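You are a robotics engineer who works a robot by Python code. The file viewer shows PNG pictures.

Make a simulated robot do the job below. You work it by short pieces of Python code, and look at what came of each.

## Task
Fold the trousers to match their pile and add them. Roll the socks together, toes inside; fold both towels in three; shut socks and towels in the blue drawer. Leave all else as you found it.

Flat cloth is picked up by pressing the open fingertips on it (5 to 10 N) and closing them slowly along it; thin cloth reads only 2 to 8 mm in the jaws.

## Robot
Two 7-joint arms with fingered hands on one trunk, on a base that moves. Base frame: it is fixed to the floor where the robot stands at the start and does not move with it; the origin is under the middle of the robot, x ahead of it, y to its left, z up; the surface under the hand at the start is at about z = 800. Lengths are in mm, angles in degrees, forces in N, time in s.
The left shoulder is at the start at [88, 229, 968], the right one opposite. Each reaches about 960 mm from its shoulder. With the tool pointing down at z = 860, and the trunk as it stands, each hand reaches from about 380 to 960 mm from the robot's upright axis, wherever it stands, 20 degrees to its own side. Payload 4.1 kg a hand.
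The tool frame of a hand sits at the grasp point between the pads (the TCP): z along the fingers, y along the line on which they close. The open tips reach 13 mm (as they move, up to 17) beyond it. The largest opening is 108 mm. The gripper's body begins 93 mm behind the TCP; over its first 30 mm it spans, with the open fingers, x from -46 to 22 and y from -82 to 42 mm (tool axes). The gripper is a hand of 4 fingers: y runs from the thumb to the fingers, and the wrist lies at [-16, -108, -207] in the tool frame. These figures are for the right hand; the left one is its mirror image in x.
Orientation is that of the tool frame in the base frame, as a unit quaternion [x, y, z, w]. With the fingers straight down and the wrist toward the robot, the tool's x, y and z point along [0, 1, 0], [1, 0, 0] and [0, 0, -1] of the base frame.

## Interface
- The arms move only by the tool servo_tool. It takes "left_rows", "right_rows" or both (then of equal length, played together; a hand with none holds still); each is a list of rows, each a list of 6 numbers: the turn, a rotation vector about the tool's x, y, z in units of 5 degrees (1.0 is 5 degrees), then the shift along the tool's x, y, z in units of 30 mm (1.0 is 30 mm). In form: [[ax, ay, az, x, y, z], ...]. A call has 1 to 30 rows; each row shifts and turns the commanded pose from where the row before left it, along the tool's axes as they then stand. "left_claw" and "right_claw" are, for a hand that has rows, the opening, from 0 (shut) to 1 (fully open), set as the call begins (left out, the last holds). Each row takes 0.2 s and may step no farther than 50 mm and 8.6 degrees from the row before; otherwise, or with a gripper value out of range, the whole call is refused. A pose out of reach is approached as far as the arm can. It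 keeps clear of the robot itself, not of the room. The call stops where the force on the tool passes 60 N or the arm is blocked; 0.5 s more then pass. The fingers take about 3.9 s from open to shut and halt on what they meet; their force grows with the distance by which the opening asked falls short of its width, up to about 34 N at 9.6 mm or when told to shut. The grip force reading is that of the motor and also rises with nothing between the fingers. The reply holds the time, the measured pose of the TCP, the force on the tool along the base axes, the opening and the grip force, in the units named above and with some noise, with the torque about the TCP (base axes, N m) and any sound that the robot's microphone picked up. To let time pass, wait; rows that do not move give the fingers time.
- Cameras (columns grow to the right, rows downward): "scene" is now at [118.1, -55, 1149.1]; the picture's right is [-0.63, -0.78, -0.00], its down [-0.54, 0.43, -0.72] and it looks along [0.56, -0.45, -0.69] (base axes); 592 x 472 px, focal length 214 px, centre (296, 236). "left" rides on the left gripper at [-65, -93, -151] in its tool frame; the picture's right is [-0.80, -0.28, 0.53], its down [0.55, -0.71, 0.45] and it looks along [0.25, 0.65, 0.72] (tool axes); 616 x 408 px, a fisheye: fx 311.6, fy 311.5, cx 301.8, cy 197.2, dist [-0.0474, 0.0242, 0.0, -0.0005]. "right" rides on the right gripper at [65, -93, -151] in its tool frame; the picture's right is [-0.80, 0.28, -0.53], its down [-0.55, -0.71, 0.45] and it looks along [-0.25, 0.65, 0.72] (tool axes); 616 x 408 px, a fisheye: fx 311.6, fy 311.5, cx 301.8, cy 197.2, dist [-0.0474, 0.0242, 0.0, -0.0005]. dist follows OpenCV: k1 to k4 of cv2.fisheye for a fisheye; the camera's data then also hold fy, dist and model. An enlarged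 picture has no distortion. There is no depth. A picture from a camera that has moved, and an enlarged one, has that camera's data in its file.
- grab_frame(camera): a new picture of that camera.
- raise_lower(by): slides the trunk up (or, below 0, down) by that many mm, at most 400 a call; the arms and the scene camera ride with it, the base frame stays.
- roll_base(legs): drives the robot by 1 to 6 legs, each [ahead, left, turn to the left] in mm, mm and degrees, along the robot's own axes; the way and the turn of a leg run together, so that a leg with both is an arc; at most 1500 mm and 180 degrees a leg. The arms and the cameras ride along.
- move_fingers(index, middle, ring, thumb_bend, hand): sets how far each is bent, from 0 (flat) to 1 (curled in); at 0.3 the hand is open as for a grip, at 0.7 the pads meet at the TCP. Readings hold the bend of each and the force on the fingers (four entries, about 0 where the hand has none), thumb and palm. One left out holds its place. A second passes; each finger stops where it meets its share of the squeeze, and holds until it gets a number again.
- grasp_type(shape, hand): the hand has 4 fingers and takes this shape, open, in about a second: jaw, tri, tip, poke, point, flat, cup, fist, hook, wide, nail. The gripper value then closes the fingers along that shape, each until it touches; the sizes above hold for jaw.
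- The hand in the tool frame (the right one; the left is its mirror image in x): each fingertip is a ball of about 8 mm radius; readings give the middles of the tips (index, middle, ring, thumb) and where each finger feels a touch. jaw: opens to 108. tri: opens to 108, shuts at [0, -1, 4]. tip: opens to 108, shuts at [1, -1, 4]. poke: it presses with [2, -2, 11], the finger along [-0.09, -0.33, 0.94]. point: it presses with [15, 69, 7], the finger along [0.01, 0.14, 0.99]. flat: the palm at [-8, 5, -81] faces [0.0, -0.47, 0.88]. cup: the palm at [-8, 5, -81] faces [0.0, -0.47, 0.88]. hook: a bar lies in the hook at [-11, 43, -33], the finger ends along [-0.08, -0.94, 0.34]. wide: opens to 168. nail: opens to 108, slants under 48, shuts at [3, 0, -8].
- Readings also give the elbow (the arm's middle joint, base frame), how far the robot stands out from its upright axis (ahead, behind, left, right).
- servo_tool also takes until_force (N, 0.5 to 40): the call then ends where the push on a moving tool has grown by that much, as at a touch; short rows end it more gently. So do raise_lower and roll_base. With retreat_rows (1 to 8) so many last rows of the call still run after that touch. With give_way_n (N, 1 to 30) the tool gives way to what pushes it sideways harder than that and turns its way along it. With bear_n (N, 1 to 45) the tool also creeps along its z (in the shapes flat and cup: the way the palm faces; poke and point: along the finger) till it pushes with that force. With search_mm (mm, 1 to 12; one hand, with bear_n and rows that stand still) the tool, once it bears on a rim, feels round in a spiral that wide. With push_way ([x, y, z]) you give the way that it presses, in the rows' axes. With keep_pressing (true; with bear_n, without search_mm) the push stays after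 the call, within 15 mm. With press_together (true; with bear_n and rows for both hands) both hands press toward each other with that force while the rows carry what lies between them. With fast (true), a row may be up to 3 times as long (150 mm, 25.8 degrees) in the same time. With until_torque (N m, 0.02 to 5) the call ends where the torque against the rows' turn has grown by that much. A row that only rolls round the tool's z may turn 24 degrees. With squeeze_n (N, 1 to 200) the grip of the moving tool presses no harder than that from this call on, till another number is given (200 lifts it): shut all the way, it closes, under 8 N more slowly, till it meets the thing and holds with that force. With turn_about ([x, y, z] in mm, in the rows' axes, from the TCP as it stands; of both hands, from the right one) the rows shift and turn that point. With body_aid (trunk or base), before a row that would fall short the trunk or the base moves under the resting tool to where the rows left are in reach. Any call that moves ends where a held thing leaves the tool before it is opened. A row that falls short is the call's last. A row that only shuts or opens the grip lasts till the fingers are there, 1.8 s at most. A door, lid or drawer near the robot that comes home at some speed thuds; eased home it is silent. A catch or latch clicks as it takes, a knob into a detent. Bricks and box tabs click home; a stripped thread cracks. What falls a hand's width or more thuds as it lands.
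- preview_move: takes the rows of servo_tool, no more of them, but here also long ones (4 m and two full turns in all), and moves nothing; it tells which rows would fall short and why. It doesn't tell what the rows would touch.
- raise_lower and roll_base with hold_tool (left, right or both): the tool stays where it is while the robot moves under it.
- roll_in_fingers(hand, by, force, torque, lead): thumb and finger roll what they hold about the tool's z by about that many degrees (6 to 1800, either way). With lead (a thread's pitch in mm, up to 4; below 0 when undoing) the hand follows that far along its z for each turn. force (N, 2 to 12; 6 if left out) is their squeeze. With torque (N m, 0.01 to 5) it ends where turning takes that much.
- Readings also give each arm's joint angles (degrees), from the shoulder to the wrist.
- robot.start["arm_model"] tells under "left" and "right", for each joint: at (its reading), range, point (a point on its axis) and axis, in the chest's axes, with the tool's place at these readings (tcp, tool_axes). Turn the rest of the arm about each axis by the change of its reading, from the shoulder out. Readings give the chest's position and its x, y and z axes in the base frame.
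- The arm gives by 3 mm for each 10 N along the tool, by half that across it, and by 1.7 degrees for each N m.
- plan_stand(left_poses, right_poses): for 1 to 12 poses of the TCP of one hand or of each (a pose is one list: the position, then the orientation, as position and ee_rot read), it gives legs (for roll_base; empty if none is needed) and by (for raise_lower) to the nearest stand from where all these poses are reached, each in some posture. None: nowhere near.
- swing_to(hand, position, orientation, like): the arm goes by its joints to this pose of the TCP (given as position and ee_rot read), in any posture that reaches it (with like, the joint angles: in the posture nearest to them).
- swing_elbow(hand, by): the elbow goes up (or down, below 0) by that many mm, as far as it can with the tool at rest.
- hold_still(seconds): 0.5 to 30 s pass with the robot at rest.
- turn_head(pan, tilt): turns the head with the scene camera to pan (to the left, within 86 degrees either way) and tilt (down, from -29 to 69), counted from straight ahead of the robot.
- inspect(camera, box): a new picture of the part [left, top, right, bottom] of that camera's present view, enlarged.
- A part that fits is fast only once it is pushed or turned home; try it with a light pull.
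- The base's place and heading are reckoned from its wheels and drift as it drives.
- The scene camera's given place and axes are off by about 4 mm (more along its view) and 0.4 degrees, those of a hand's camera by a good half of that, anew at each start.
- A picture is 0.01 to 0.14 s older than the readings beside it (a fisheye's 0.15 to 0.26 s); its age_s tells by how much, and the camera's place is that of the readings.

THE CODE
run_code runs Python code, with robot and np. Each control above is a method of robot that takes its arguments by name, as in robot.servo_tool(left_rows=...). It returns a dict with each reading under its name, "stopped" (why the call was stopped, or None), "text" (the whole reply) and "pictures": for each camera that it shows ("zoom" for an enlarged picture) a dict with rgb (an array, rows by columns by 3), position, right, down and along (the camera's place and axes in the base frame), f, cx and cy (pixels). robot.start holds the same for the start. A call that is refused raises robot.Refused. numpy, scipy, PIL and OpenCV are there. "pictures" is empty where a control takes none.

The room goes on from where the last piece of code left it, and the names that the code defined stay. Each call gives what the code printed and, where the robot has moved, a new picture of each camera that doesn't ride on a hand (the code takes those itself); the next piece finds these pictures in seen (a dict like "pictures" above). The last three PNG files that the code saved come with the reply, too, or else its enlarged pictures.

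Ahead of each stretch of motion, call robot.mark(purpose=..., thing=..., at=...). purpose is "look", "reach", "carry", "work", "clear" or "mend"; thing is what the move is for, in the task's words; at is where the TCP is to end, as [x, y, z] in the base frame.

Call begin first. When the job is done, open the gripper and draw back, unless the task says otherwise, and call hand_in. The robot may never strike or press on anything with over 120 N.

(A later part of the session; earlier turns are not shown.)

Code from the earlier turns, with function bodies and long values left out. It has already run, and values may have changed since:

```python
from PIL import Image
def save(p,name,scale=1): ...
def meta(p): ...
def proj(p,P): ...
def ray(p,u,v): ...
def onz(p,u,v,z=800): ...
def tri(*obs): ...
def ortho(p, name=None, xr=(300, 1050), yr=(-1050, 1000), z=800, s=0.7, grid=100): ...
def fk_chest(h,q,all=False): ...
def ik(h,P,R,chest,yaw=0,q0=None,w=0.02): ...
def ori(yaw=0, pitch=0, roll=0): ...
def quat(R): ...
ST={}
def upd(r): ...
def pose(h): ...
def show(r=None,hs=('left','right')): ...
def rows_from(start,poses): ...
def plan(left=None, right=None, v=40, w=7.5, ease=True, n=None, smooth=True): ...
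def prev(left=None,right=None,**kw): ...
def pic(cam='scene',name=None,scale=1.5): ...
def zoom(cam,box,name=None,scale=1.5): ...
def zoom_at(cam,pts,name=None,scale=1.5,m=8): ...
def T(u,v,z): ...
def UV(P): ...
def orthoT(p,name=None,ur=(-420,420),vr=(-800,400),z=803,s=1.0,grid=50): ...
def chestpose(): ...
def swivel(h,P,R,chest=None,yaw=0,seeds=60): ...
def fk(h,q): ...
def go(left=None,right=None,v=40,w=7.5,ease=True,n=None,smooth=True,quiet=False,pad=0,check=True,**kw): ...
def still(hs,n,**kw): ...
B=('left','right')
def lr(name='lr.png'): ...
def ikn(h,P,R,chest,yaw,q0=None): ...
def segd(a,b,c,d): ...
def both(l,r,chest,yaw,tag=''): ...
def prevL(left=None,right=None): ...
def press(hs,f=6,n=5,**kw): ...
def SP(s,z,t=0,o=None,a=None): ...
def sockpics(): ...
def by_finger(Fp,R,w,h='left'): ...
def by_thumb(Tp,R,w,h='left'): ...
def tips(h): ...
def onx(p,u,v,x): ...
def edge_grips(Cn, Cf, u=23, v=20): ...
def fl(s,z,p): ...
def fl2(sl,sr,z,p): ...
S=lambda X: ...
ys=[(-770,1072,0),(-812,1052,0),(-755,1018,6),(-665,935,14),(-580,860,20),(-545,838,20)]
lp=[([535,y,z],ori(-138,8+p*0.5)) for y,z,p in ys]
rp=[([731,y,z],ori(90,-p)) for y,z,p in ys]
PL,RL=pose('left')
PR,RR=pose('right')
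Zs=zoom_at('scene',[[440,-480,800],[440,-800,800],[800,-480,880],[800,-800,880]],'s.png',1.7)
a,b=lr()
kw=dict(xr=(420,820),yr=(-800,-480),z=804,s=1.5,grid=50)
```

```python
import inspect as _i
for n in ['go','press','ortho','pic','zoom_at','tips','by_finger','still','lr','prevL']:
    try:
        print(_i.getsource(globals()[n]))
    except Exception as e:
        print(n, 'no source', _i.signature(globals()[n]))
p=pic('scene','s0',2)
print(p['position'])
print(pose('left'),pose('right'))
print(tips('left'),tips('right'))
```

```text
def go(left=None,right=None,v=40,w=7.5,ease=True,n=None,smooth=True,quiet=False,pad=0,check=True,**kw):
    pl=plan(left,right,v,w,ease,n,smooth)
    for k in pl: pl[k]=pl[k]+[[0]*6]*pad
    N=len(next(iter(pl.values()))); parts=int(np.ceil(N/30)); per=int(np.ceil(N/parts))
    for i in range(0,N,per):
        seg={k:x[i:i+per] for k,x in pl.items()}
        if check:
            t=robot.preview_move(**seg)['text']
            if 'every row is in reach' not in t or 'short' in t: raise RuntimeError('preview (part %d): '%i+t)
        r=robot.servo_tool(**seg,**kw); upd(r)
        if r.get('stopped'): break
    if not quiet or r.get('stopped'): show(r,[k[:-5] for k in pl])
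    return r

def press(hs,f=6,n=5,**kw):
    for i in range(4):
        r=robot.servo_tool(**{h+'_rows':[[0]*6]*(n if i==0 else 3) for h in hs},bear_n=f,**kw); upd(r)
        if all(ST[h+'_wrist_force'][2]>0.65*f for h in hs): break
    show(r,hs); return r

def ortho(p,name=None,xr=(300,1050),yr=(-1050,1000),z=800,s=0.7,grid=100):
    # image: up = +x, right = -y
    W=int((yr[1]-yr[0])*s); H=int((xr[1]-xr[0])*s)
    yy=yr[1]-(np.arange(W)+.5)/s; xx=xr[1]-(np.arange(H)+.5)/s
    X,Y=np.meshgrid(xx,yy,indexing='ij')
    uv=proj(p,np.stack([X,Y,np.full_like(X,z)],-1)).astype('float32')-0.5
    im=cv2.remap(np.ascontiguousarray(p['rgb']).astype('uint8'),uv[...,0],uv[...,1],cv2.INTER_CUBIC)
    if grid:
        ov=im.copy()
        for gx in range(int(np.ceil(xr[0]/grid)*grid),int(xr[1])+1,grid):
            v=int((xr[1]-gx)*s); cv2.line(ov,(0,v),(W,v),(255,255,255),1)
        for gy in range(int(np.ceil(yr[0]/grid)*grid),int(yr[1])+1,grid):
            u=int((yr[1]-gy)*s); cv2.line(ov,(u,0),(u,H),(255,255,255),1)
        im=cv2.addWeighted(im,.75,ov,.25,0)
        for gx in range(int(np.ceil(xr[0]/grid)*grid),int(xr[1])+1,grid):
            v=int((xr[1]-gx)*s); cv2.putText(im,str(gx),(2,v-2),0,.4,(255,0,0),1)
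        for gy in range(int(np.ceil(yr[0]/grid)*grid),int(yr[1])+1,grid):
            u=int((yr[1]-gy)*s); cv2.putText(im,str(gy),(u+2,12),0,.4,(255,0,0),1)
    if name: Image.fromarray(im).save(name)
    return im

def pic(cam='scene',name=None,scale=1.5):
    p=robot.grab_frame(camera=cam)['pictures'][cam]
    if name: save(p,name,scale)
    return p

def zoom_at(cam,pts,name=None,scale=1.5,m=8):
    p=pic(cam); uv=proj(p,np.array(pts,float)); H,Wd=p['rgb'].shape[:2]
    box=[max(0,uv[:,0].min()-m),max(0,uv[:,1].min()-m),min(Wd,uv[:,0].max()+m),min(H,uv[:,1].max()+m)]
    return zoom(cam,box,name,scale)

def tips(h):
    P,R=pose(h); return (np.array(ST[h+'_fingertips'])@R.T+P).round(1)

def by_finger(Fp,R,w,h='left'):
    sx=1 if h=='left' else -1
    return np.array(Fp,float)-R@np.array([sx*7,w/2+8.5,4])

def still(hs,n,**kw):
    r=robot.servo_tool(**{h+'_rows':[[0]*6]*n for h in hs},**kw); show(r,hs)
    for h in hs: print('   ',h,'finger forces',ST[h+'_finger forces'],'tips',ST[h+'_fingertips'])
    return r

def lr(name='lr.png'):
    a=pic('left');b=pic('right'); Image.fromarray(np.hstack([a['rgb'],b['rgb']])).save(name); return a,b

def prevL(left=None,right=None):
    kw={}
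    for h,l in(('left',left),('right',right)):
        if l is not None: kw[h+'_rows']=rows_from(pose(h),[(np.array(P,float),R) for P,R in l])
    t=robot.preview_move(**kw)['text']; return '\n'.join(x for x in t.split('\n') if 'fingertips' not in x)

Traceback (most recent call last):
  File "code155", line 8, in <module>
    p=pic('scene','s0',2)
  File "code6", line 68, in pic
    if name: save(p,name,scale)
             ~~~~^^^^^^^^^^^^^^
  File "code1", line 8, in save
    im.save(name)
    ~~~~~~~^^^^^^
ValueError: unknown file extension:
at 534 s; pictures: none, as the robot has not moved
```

```python
p=pic('scene','s0.png',2)
print(p['position'])
print(pose('left'),pose('right'))
print(tips('left'),tips('right'))
a,b=lr()
z=zoom_at('scene',[(420,-450,800),(420,-820,800),(850,-450,800),(850,-820,800)],'z.png',1.5)
```

```text
[ 202.2 -708.1 1303. ]
(array([ 505.6, -640.7,  895.7]), array([[ 9.99422500e-01, -3.39706154e-02, -8.15294770e-04],
       [-3.39706154e-02, -9.98271495e-01, -4.79585159e-02],
       [ 8.15294770e-04,  4.79585159e-02, -9.98848996e-01]])) (array([ 747.8, -640.1,  900.1]), array([[-0.99935021, -0.03599027,  0.00196336],
       [-0.03598627,  0.99935021,  0.00203534],
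       [-0.00203534,  0.00196336, -0.999996  ]]))
[[ 496.1 -666.7  893.3]
 [ 513.4 -666.8  892. ]
 [ 532.2 -667.9  897. ]
 [ 508.  -614.1  891.7]] [[ 738.4 -614.8  896. ]
 [ 756.6 -613.8  895.9]
 [ 774.4 -613.1  900.4]
 [ 750.3 -667.2  897.5]]
at 534 s; pictures: s0.png, lr.png, z.png
```

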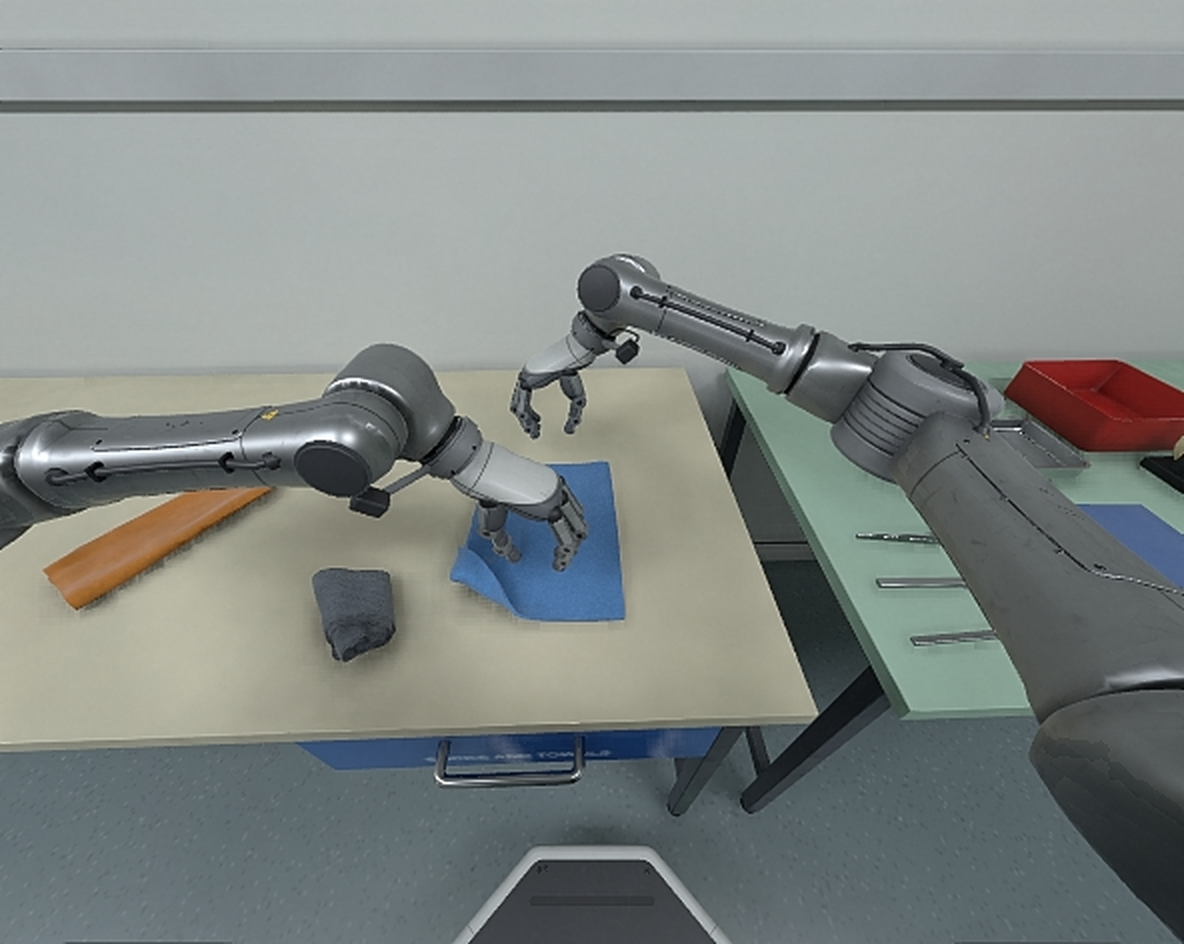

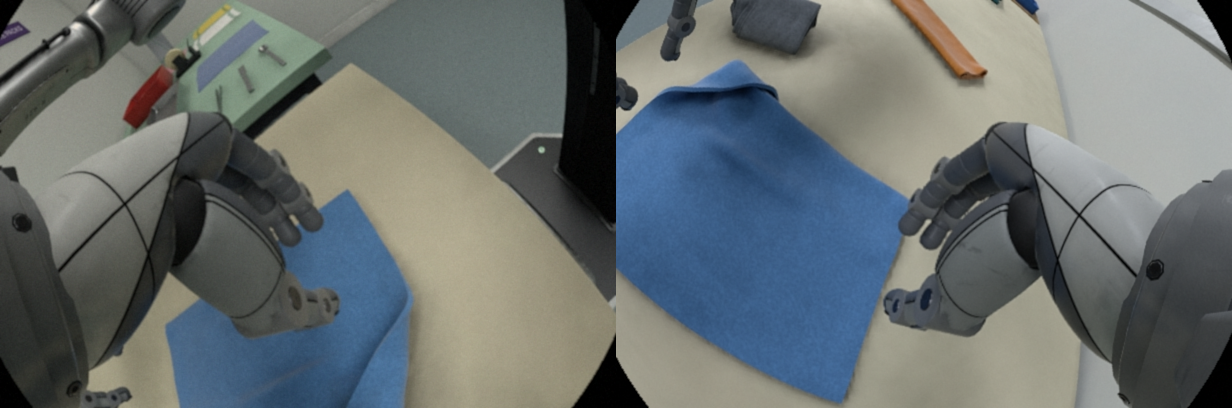

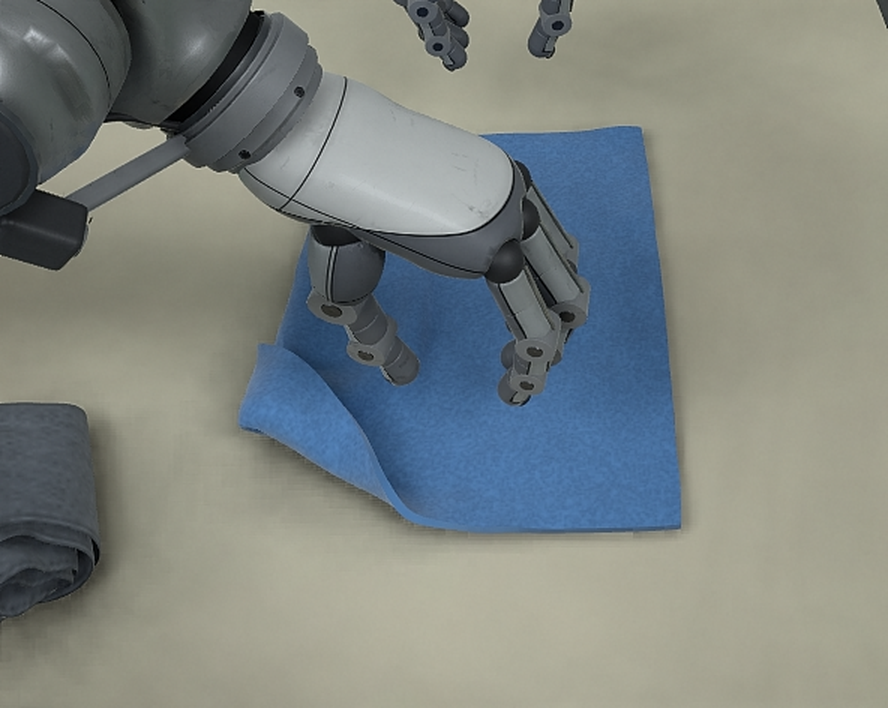

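```python
o1=ortho(z,None,xr=(420,840),yr=(-800,-440),z=803,s=1.6,grid=50)
o2=ortho(b,None,xr=(420,840),yr=(-800,-440),z=803,s=1.6,grid=50)
o3=ortho(a,None,xr=(420,840),yr=(-800,-440),z=803,s=1.6,grid=50)
Image.fromarray(np.hstack([o1,o2,o3])).save('o.png')
```

```text
at 534 s; pictures: o.png
```

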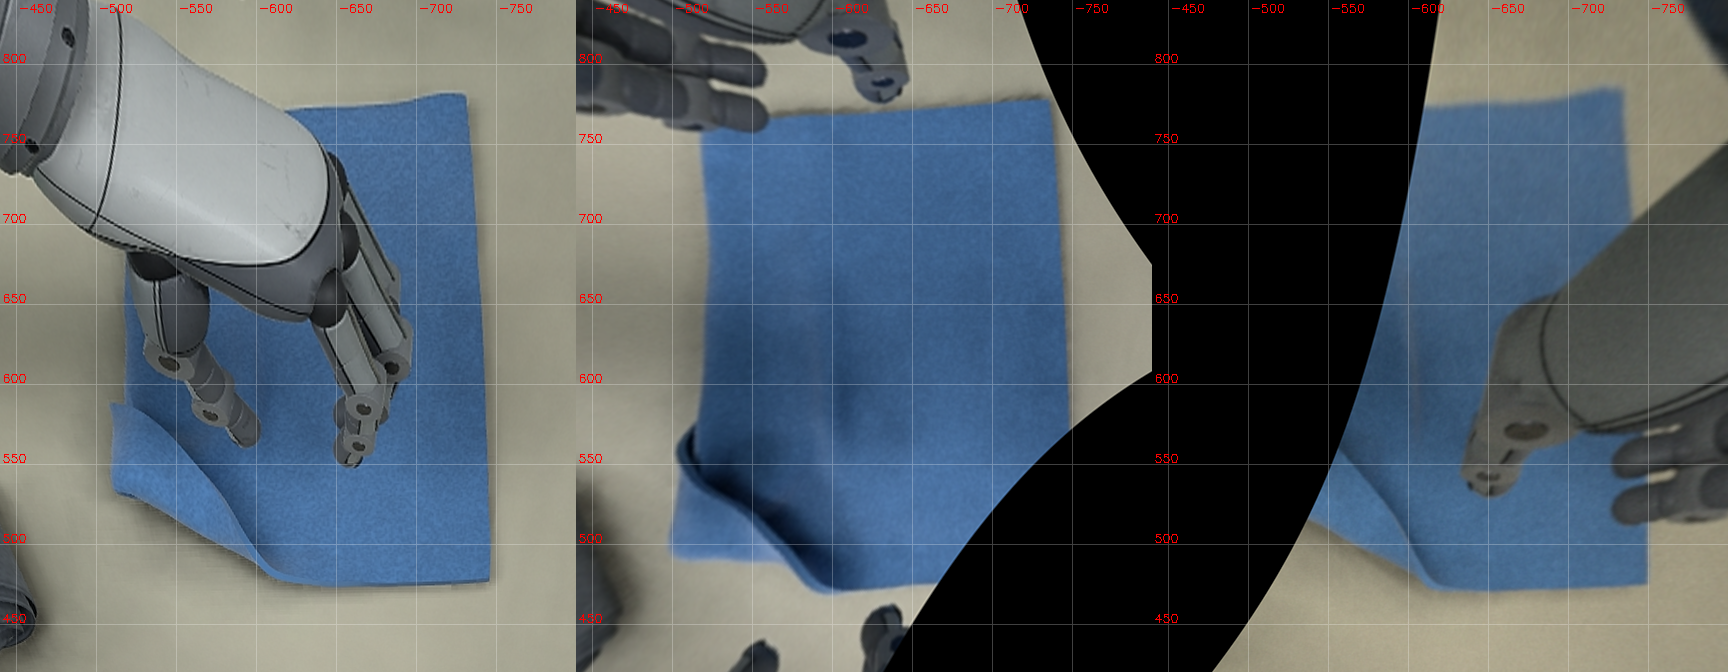

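```python
robot.mark(purpose='reach',thing='blue towel',at=[503,-650,815])
RL=ori(-87.5,0,0); RR=ori(92.5,0,0)
r=go(left=[((503,-650,845),RL),((503,-650,819),RL)],right=[((748,-639.5,845),RR),((748,-639.5,819),RR)],v=25)
r=press(B,7)
print(tips('left'),tips('right'))
for h in B: print(ST[h+'_finger forces'])
z=zoom_at('scene',[(420,-450,800),(420,-820,800),(850,-450,800),(850,-820,800)],'z.png',1.5)
a,b=lr()
```

```text
> left joints allow a turn about the tool's z of: [200.0, -20.0]
  > right joints allow a turn about the tool's z of: [190.0, -40.0]
l [ 503.7 -650.6  818.9] yaw -87.7 z [ 0. -0. -1.] F [-1.2, -0.7, -1.3] w 36.8 gf 0.0 q [59, 57, -66, 139, 74, -55, 3] el [417.0, -211.0, 1022.0]
r [ 748.4 -639.3  819.3] yaw 92.7 z [ 0.  0. -1.] F [-0.9, 0.0, -0.7] w 37.2 gf 0.0 q [74, 26, -62, 76, 96, -64, -35] el [528.0, -997.0, 1029.0]
t 535.6 base [61.3, -710.8, 0.5] chest [66.7, -709.6, 1088.3]
  > left joints allow a turn about the tool's z of: [210.0, -20.0]
  > right joints allow a turn about the tool's z of: [190.0, -40.0]
l [ 503.3 -651.2  814.8] yaw -87.7 z [ 0.01 -0.01 -1.  ] F [-0.1, -0.1, 7.7] w 37.2 gf 0.1 q [58, 57, -66, 138, 73, -54, 3] el [416.0, -211.0, 1018.0]
r [ 747.9 -639.3  814.6] yaw 92.6 z [ 0.  0. -1.] F [0.4, -0.1, 8.4] w 37.6 gf 0.1 q [74, 26, -62, 76, 96, -63, -35] el [527.0, -996.0, 1025.0]
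t 537.1 base [61.3, -710.8, 0.5] chest [64.9, -709.7, 1088.4]
[[ 496.1 -677.7  810.9]
 [ 515.1 -676.6  811.1]
 [ 531.8 -676.4  815.2]
 [ 503.7 -624.4  811.9]] [[ 738.1 -613.7  810.4]
 [ 756.4 -612.9  810.4]
 [ 774.3 -612.1  815. ]
 [ 750.7 -666.4  812. ]]
[0.0, 0.1, 0.0, 0.1, 0.0, 0.1]
[0.0, 0.1, 0.0, 0.0, 0.1, 0.0]
at 537 s; pictures: scene, z.png, lr.png
```

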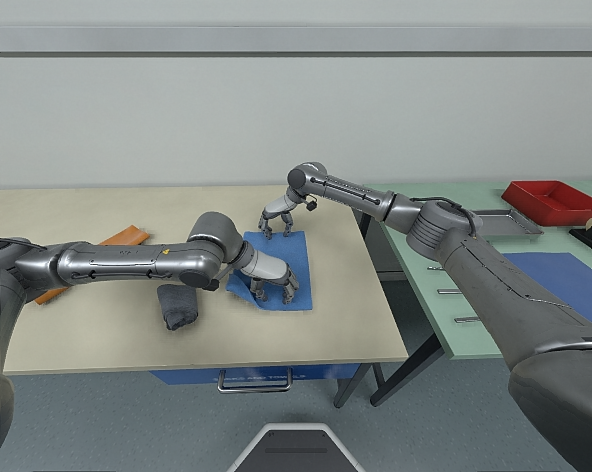

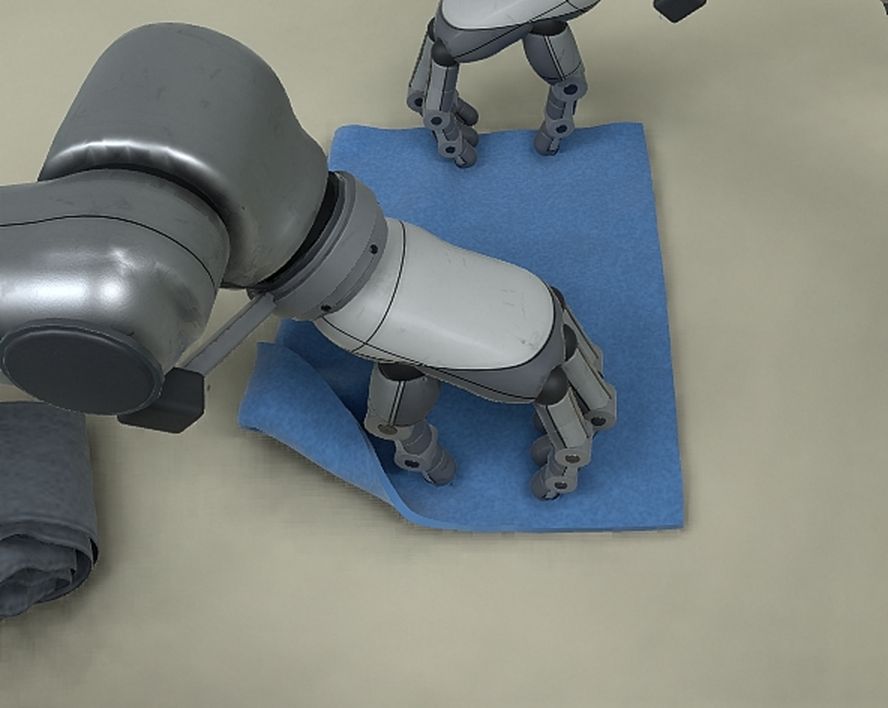

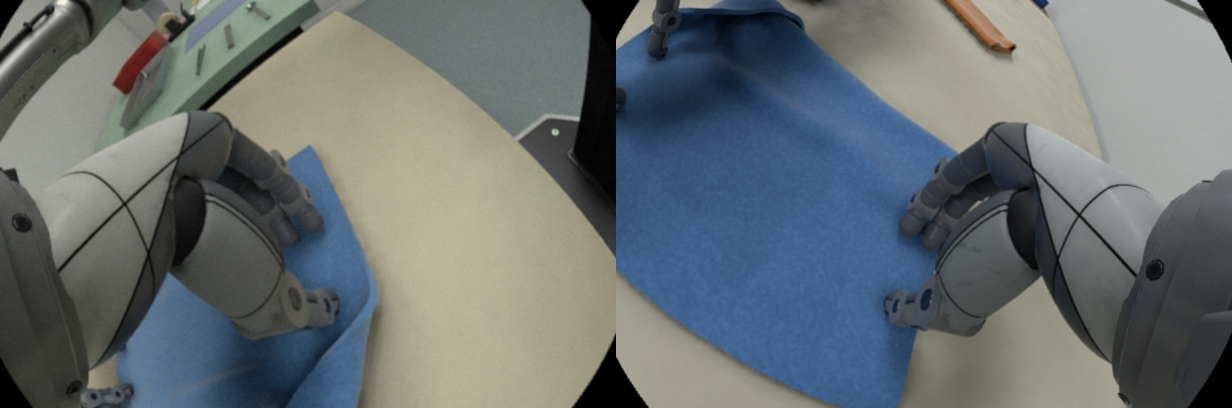

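```python
r=still(B,9,left_claw=0,right_claw=0,bear_n=7,squeeze_n=16)
print(tips('left'),tips('right'))
z=zoom_at('scene',[(420,-450,800),(420,-820,800),(850,-450,800),(850,-820,800)],'z.png',1.5)
a,b=lr()
```

```text
> left joints allow a turn about the tool's z of: [210.0, -20.0]
  > right joints allow a turn about the tool's z of: [190.0, -40.0]
l [ 503.3 -651.   815.5] yaw -87.7 z [ 0.01 -0.01 -1.  ] F [-1.1, -0.4, 6.7] w 0.0 gf 16.9 q [58, 57, -66, 138, 73, -55, 3] el [417.0, -211.0, 1018.0]
r [ 747.8 -639.5  815.2] yaw 92.7 z [ 0.  0. -1.] F [-0.7, 0.9, 6.9] w 0.0 gf 15.3 q [74, 26, -62, 76, 96, -63, -35] el [527.0, -996.0, 1025.0]
t 541.4 base [61.3, -710.8, 0.5] chest [65.0, -709.7, 1088.4]
    left finger forces [0.1, 0.1, 0.1, 0.0, 0.0, 0.0] tips [[-9.2, 5.1, 3.5], [9.7, 5.5, 5.1], [26.3, 1.6, 1.3], [-0.1, -12.4, 3.4]]
    right finger forces [0.0, 0.1, 0.0, 0.1, 0.1, 0.0] tips [[7.0, 5.5, 5.2], [-9.6, 6.1, 4.1], [-28.5, -0.1, -0.8], [0.3, -11.3, 3.3]]
[[ 494.3 -656.5  812. ]
 [ 513.2 -656.1  810.5]
 [ 529.7 -651.6  814.4]
 [ 502.7 -638.6  812. ]] [[ 740.6 -634.3  810. ]
 [ 757.1 -632.9  811.1]
 [ 776.3 -638.2  816.1]
 [ 748.  -650.8  811.9]]
at 541 s; pictures: scene, z.png, lr.png
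```

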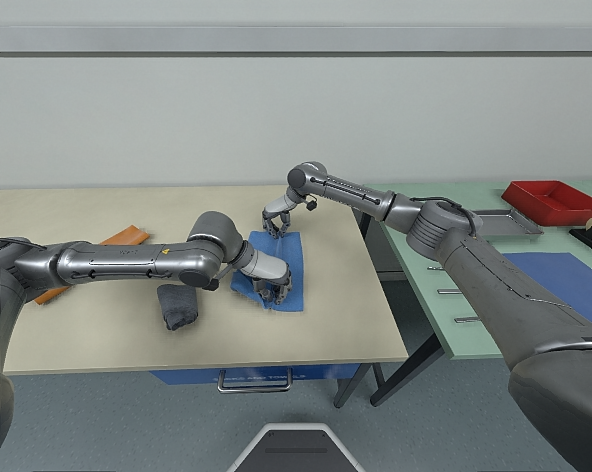

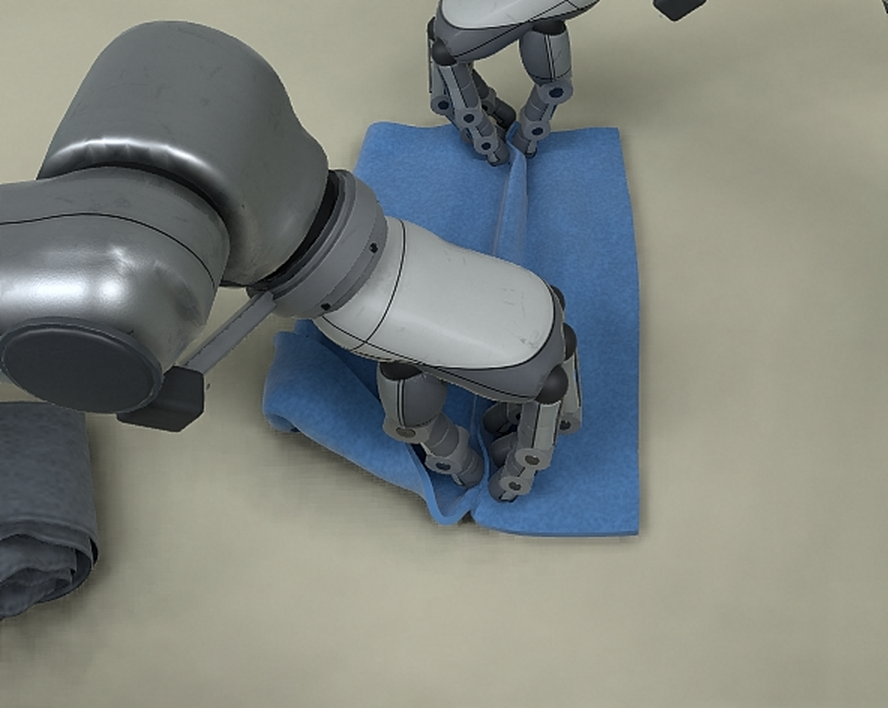

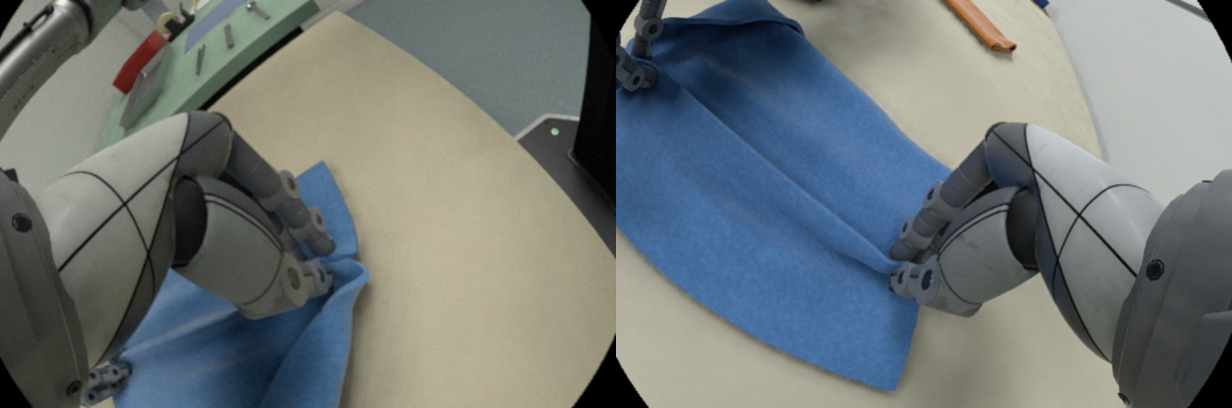

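```python
robot.mark(purpose='work',thing='blue towel',at=[508,-770,1030])
r=go(left=[((503.3,-651,860),RL),((504,-662,960),RL),((506,-710,1022),RL),((508.5,-770,1030),RL)],
     right=[((748,-640,860),RR),((748.7,-651,960),RR),((750.7,-699,1022),RR),((753.2,-759,1030),RR)],v=30,pad=2)
print(tips('left'),tips('right'))
z=zoom_at('scene',[(470,-600,800),(470,-900,800),(470,-600,1070),(470,-900,1070),(800,-750,1100)],'z.png',1.5)
a,b=lr()
```

```text
> left joints allow a turn about the tool's z of: [190.0, -170.0]
  > right joints allow a turn about the tool's z of: [210.0, -50.0]
l [ 510.2 -769.4 1026.1] yaw -87.6 z [-0.01  0.   -1.  ] F [0.1, -0.8, -3.2] w 0.0 gf 16.2 q [88, 45, -56, 129, 96, -65, 17] el [501.0, -327.0, 1157.0]
r [ 754.6 -758.4 1025.4] yaw 92.6 z [-0. -0. -1.] F [-2.2, 0.3, -2.0] w 0.0 gf 16.5 q [85, 42, -50, 80, 110, -82, -34] el [516.0, -1074.0, 1135.0]
t 545.2 base [61.3, -710.8, 0.5] chest [66.9, -710.6, 1087.3]
[[ 501.1 -774.7 1020.7]
 [ 519.3 -772.9 1020.9]
 [ 536.5 -769.9 1024.6]
 [ 508.7 -758.6 1022. ]] [[ 747.3 -753.2 1020.2]
 [ 763.9 -751.9 1021.3]
 [ 783.1 -757.2 1026.1]
 [ 754.8 -769.7 1022.1]]
at 546 s; pictures: scene, z.png, lr.png
```

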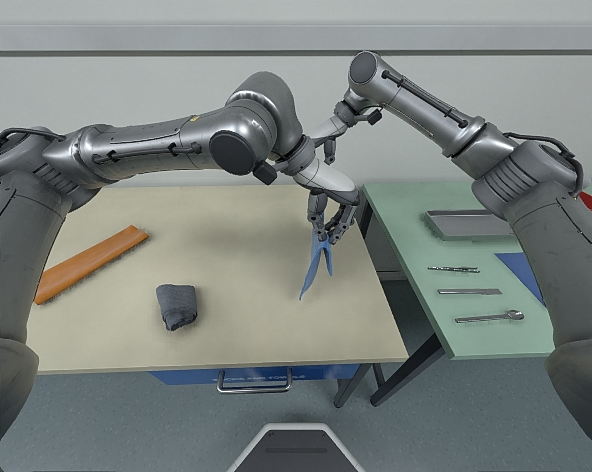

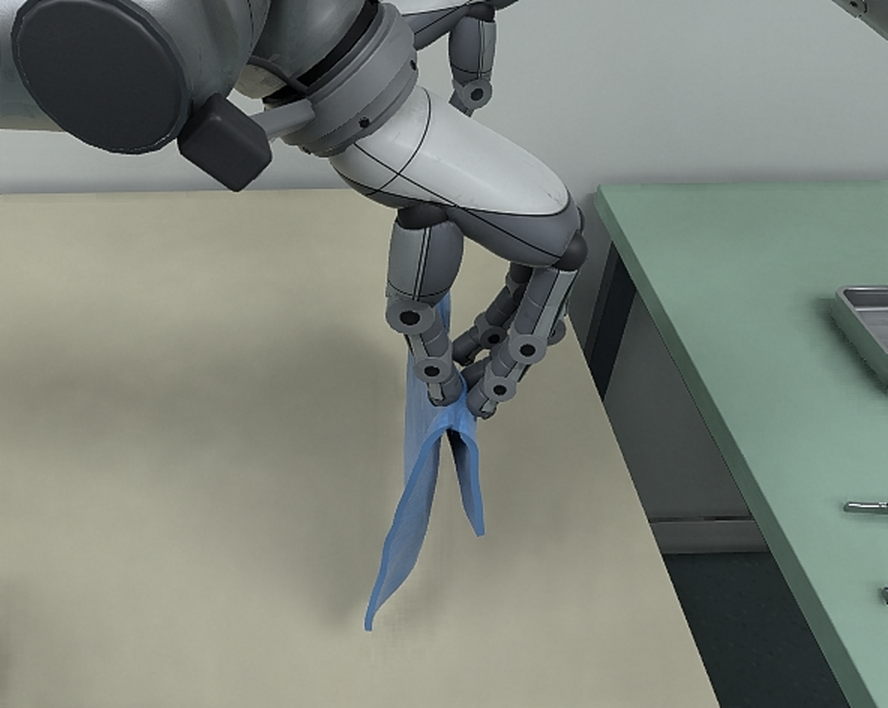

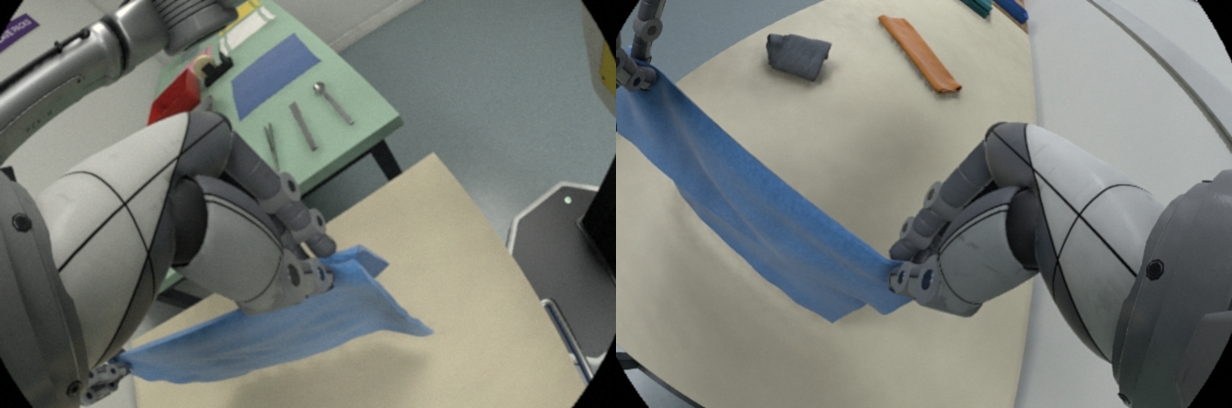

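```python
print('alpha near',tri((z,369/1.5,631/1.5),(a,433,335)))
print('delta near',tri((z,481/1.5,535/1.5),(a,388,263)))
print('crease near',tri((z,450/1.5,428/1.5),(a,361,263)))
za=zoom('left',[90,220,470,408],'za.png',1.5)
zb=zoom('right',[0,50,330,350],'zb.png',1.5)
z=zoom_at('scene',[(470,-660,800),(470,-860,800),(470,-660,1070),(470,-860,1070)],'z.png',1.5)
```

```text
alpha near (array([ 483.08957209, -720.04121292,  834.29871049]), [2.3387768144168604, 2.3387768144166414])
delta near (array([ 481.25574122, -780.65912321,  937.01279264]), [1.7817122680352564, 1.781712268035153])
crease near (array([ 483.68577268, -756.16175635, 1017.88580776]), [2.3819614496147365, 2.381961449614764])
at 549 s; pictures: za.png, zb.png, z.png
```

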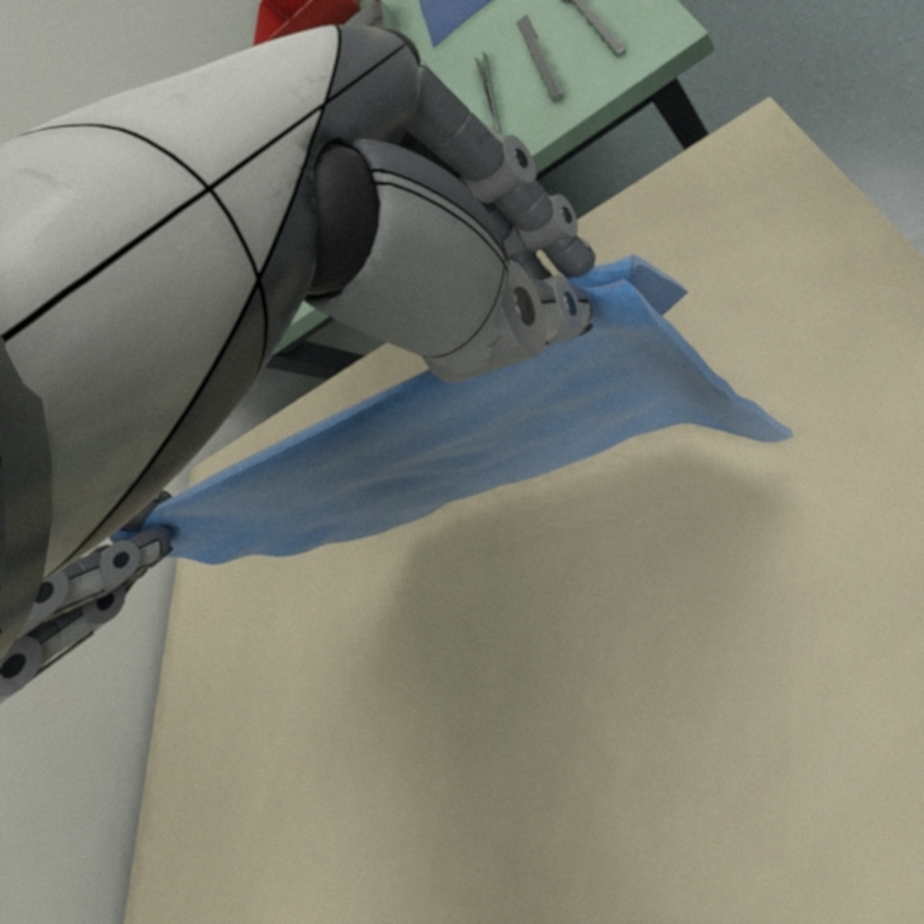

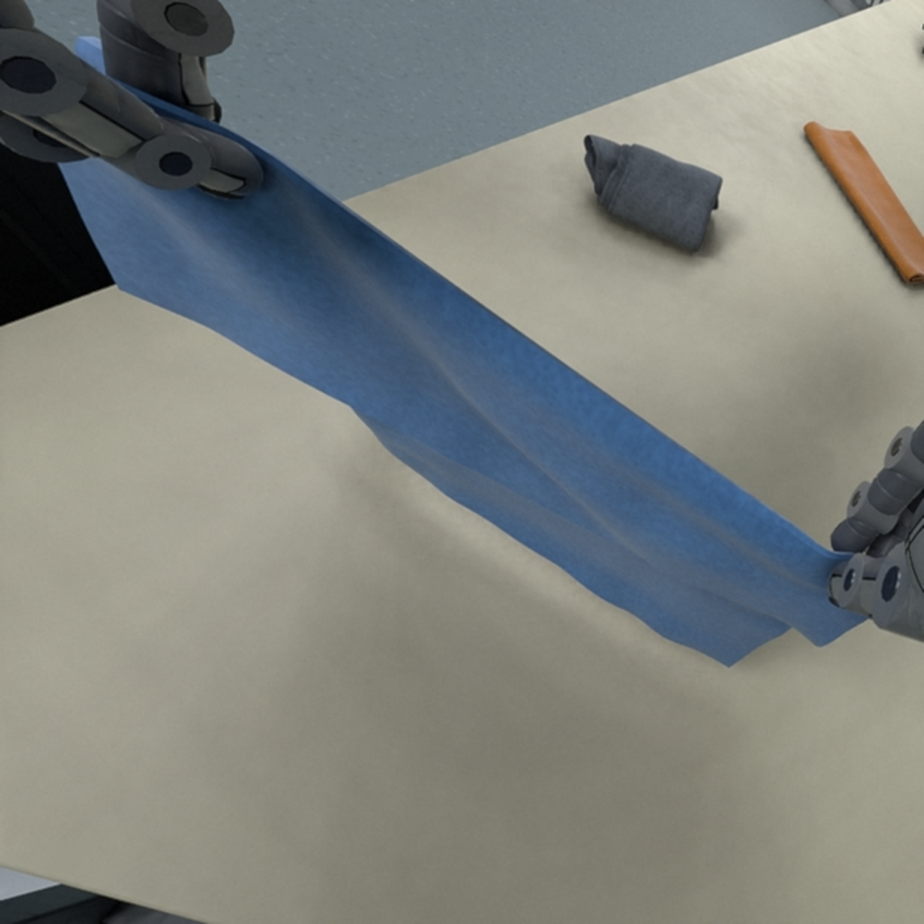

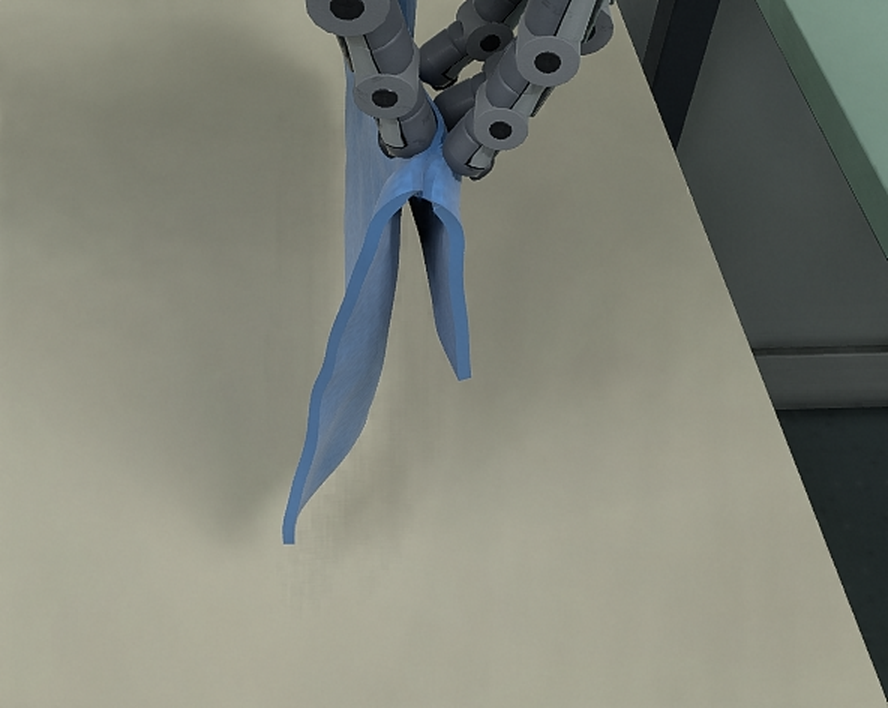

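```python
print('delta far',onx(zb,820/1.5,645/1.5,779))
print('alpha far',onx(zb,729/1.5,667/1.5,779))
print('delta near',tri((zb,117/1.5,287/1.5),(za,686/1.5,291/1.5)))
def LR(y,z,dx=0,pl=0):
    # y of left TCP; the line between hands keeps 2.5 deg
    xl=508.5-(y+770)*0.0437+dx
    return ((xl,y,z),ori(-87.5,-pl,0)),((xl+244.7,y+11,z),ori(92.5,pl,0))
def goLR(pts,**kw):
    L=[LR(*p)[0] for p in pts]; R=[LR(*p)[1] for p in pts]
    return go(left=L,right=R,**kw)
robot.mark(purpose='work',thing='blue towel',at=[505,-690,978])
r=goLR([(-760,1004),(-730,991),(-690,978)],v=16,pad=1)
z=zoom_at('scene',[(470,-600,800),(470,-860,800),(470,-600,1020),(470,-860,1020)],'z.png',1.5)
a,b=lr()
```

```text
delta far [ 779.         -771.75632809  951.37308753]
alpha far [ 779.         -761.87322093  795.04225153]
delta near (array([ 480.79337086, -782.87540613,  927.47815247]), [2.2805263117763657, 2.2805263117763035])
  > left joints allow a turn about the tool's z of: [200.0, -20.0]
  > right joints allow a turn about the tool's z of: [200.0, -50.0]
l [ 504.4 -689.9  977.1] yaw -87.4 z [ 0. -0. -1.] F [-0.7, -1.1, -0.5] w 0.0 gf 15.8 q [78, 56, -56, 138, 94, -61, 12] el [458.0, -246.0, 1127.0]
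r [ 749.8 -679.8  978.4] yaw 92.6 z [-0. -0. -1.] F [-2.2, 0.3, -0.5] w 0.0 gf 16.4 q [84, 34, -54, 79, 105, -75, -31] el [531.0, -1027.0, 1114.0]
t 552.5 base [61.3, -710.8, 0.5] chest [66.8, -710.0, 1088.5]
at 553 s; pictures: scene, z.png, lr.png
```

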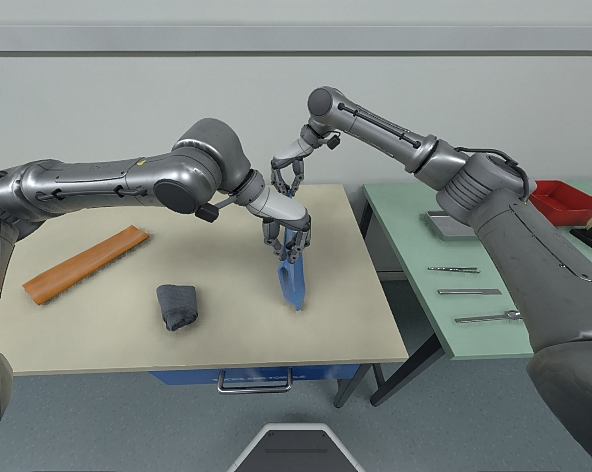

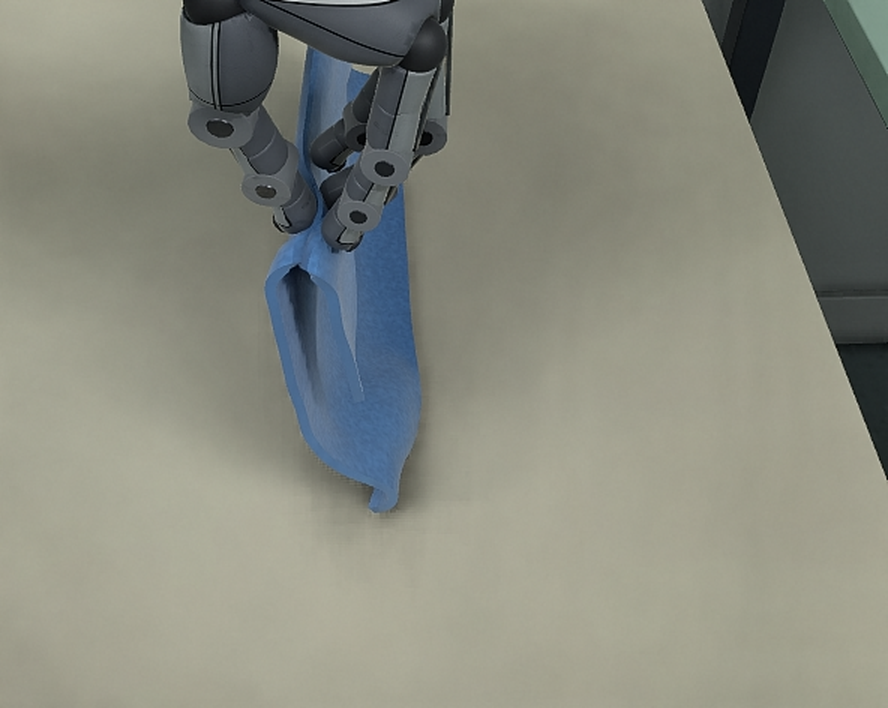

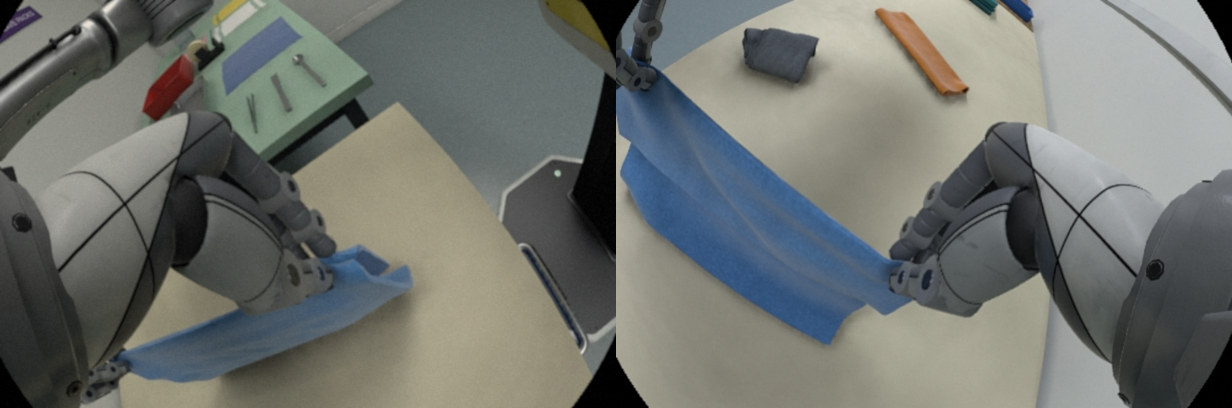

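```python
za=zoom('left',[340,230,440,330],'za.png',1.0)
z=zoom_at('scene',[(470,-680,800),(470,-750,800),(520,-680,850),(520,-750,850)],'z.png',1.0)
```

```text
at 556 s; pictures: za.png, z.png
```

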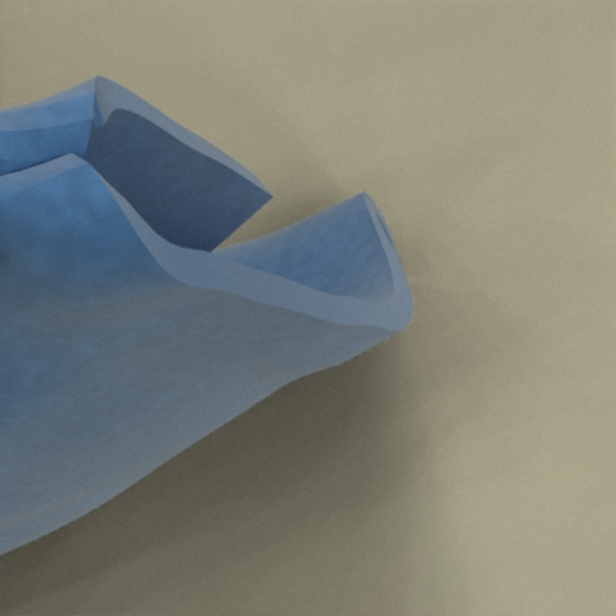

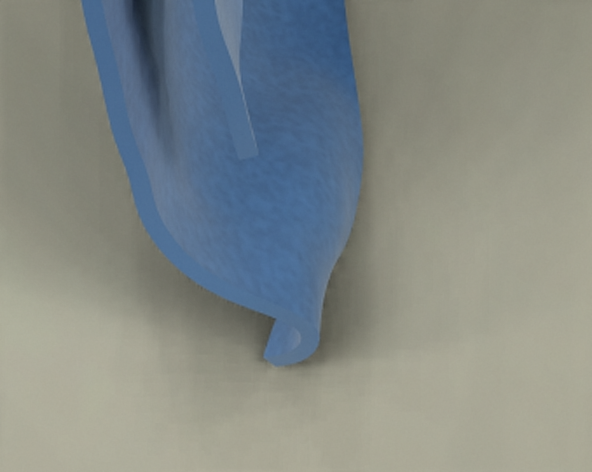

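```python
for nm,pa in [('tip',(366,195)),('bend',(408,318)),('mid',(300,300)),('knee',(180,268))]:
    for ps in [(268,358),(315,352),(278,320),(200,285),(150,225)]:
        X,e=tri((za,*pa),(z,*ps)); print(nm,ps,X.round(0),round(e[0],1))
print(onz(za,366,195,803),onz(za,408,318,803),onz(z,268,358,803))
zb=zoom('right',[0,100,260,360],'zb.png',1.3)
```

```text
tip (268, 358) [ 466. -709.  829.] 4.1
tip (315, 352) [ 470. -717.  818.] 0.3
tip (278, 320) [ 467. -709.  838.] 0.4
tip (200, 285) [ 462. -694.  867.] 4.1
tip (150, 225) [ 459. -684.  894.] 3.7
bend (268, 358) [ 479. -703.  793.] 3.9
bend (315, 352) [ 483. -711.  783.] 9.0
bend (278, 320) [ 480. -702.  806.] 7.6
bend (200, 285) [ 473. -688.  839.] 2.8
bend (150, 225) [ 469. -679.  871.] 2.5
mid (268, 358) [ 492. -710.  784.] 6.2
mid (315, 352) [ 498. -719.  769.] 1.5
mid (278, 320) [ 493. -710.  794.] 2.2
mid (200, 285) [ 484. -694.  832.] 6.0
mid (150, 225) [ 479. -684.  865.] 5.3
knee (268, 358) [ 501. -717.  792.] 19.0
knee (315, 352) [ 509. -727.  772.] 14.9
knee (278, 320) [ 503. -717.  798.] 14.6
knee (200, 285) [ 491. -700.  838.] 17.0
knee (150, 225) [ 485. -689.  870.] 15.1
[ 471.32540604 -722.20203393  803.        ] [ 475.54321032 -696.72554836  803.        ] [ 476.58183553 -706.1546179   803.        ]
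at 558 s; pictures: zb.png
```

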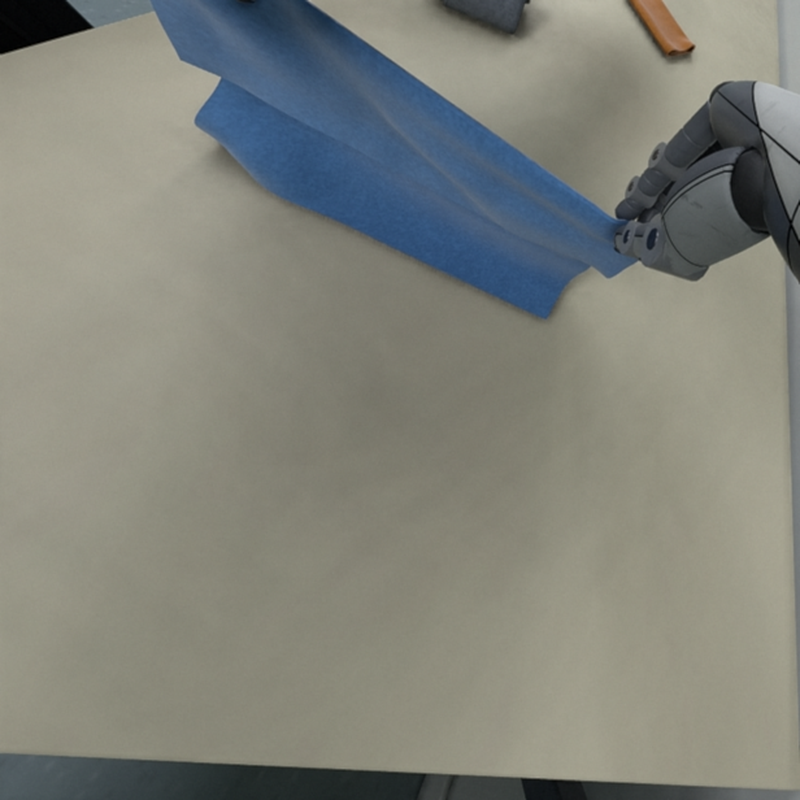

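```python
robot.mark(purpose='mend',thing='blue towel',at=[528,-662,994])
r=goLR([(-662,994,25)],v=10,pad=1)
za=zoom('left',[320,210,460,350],'za.png',1.0)
z=zoom_at('scene',[(490,-620,800),(490,-760,800),(520,-620,930),(520,-760,930)],'z.png',1.0)
zb=zoom('right',[0,100,260,360],'zb.png',1.0)
```

```text
> left joints allow a turn about the tool's z of: [190.0, -30.0]
  > right joints allow a turn about the tool's z of: [180.0, -30.0]
l [ 528.7 -661.6  994.3] yaw -87.4 z [ 0. -0. -1.] F [-0.6, 0.4, -3.4] w 0.0 gf 16.1 q [78, 60, -52, 134, 102, -63, 4] el [443.0, -228.0, 1137.0]
r [ 773.4 -649.8  993.9] yaw 92.2 z [ 0. -0. -1.] F [-2.0, -0.6, 0.9] w 0.0 gf 16.2 q [88, 28, -54, 69, 104, -77, -34] el [538.0, -981.0, 1128.0]
t 560.2 base [61.3, -710.8, 0.5] chest [66.9, -709.6, 1088.5]
at 561 s; pictures: scene, za.png, z.png, zb.png
```

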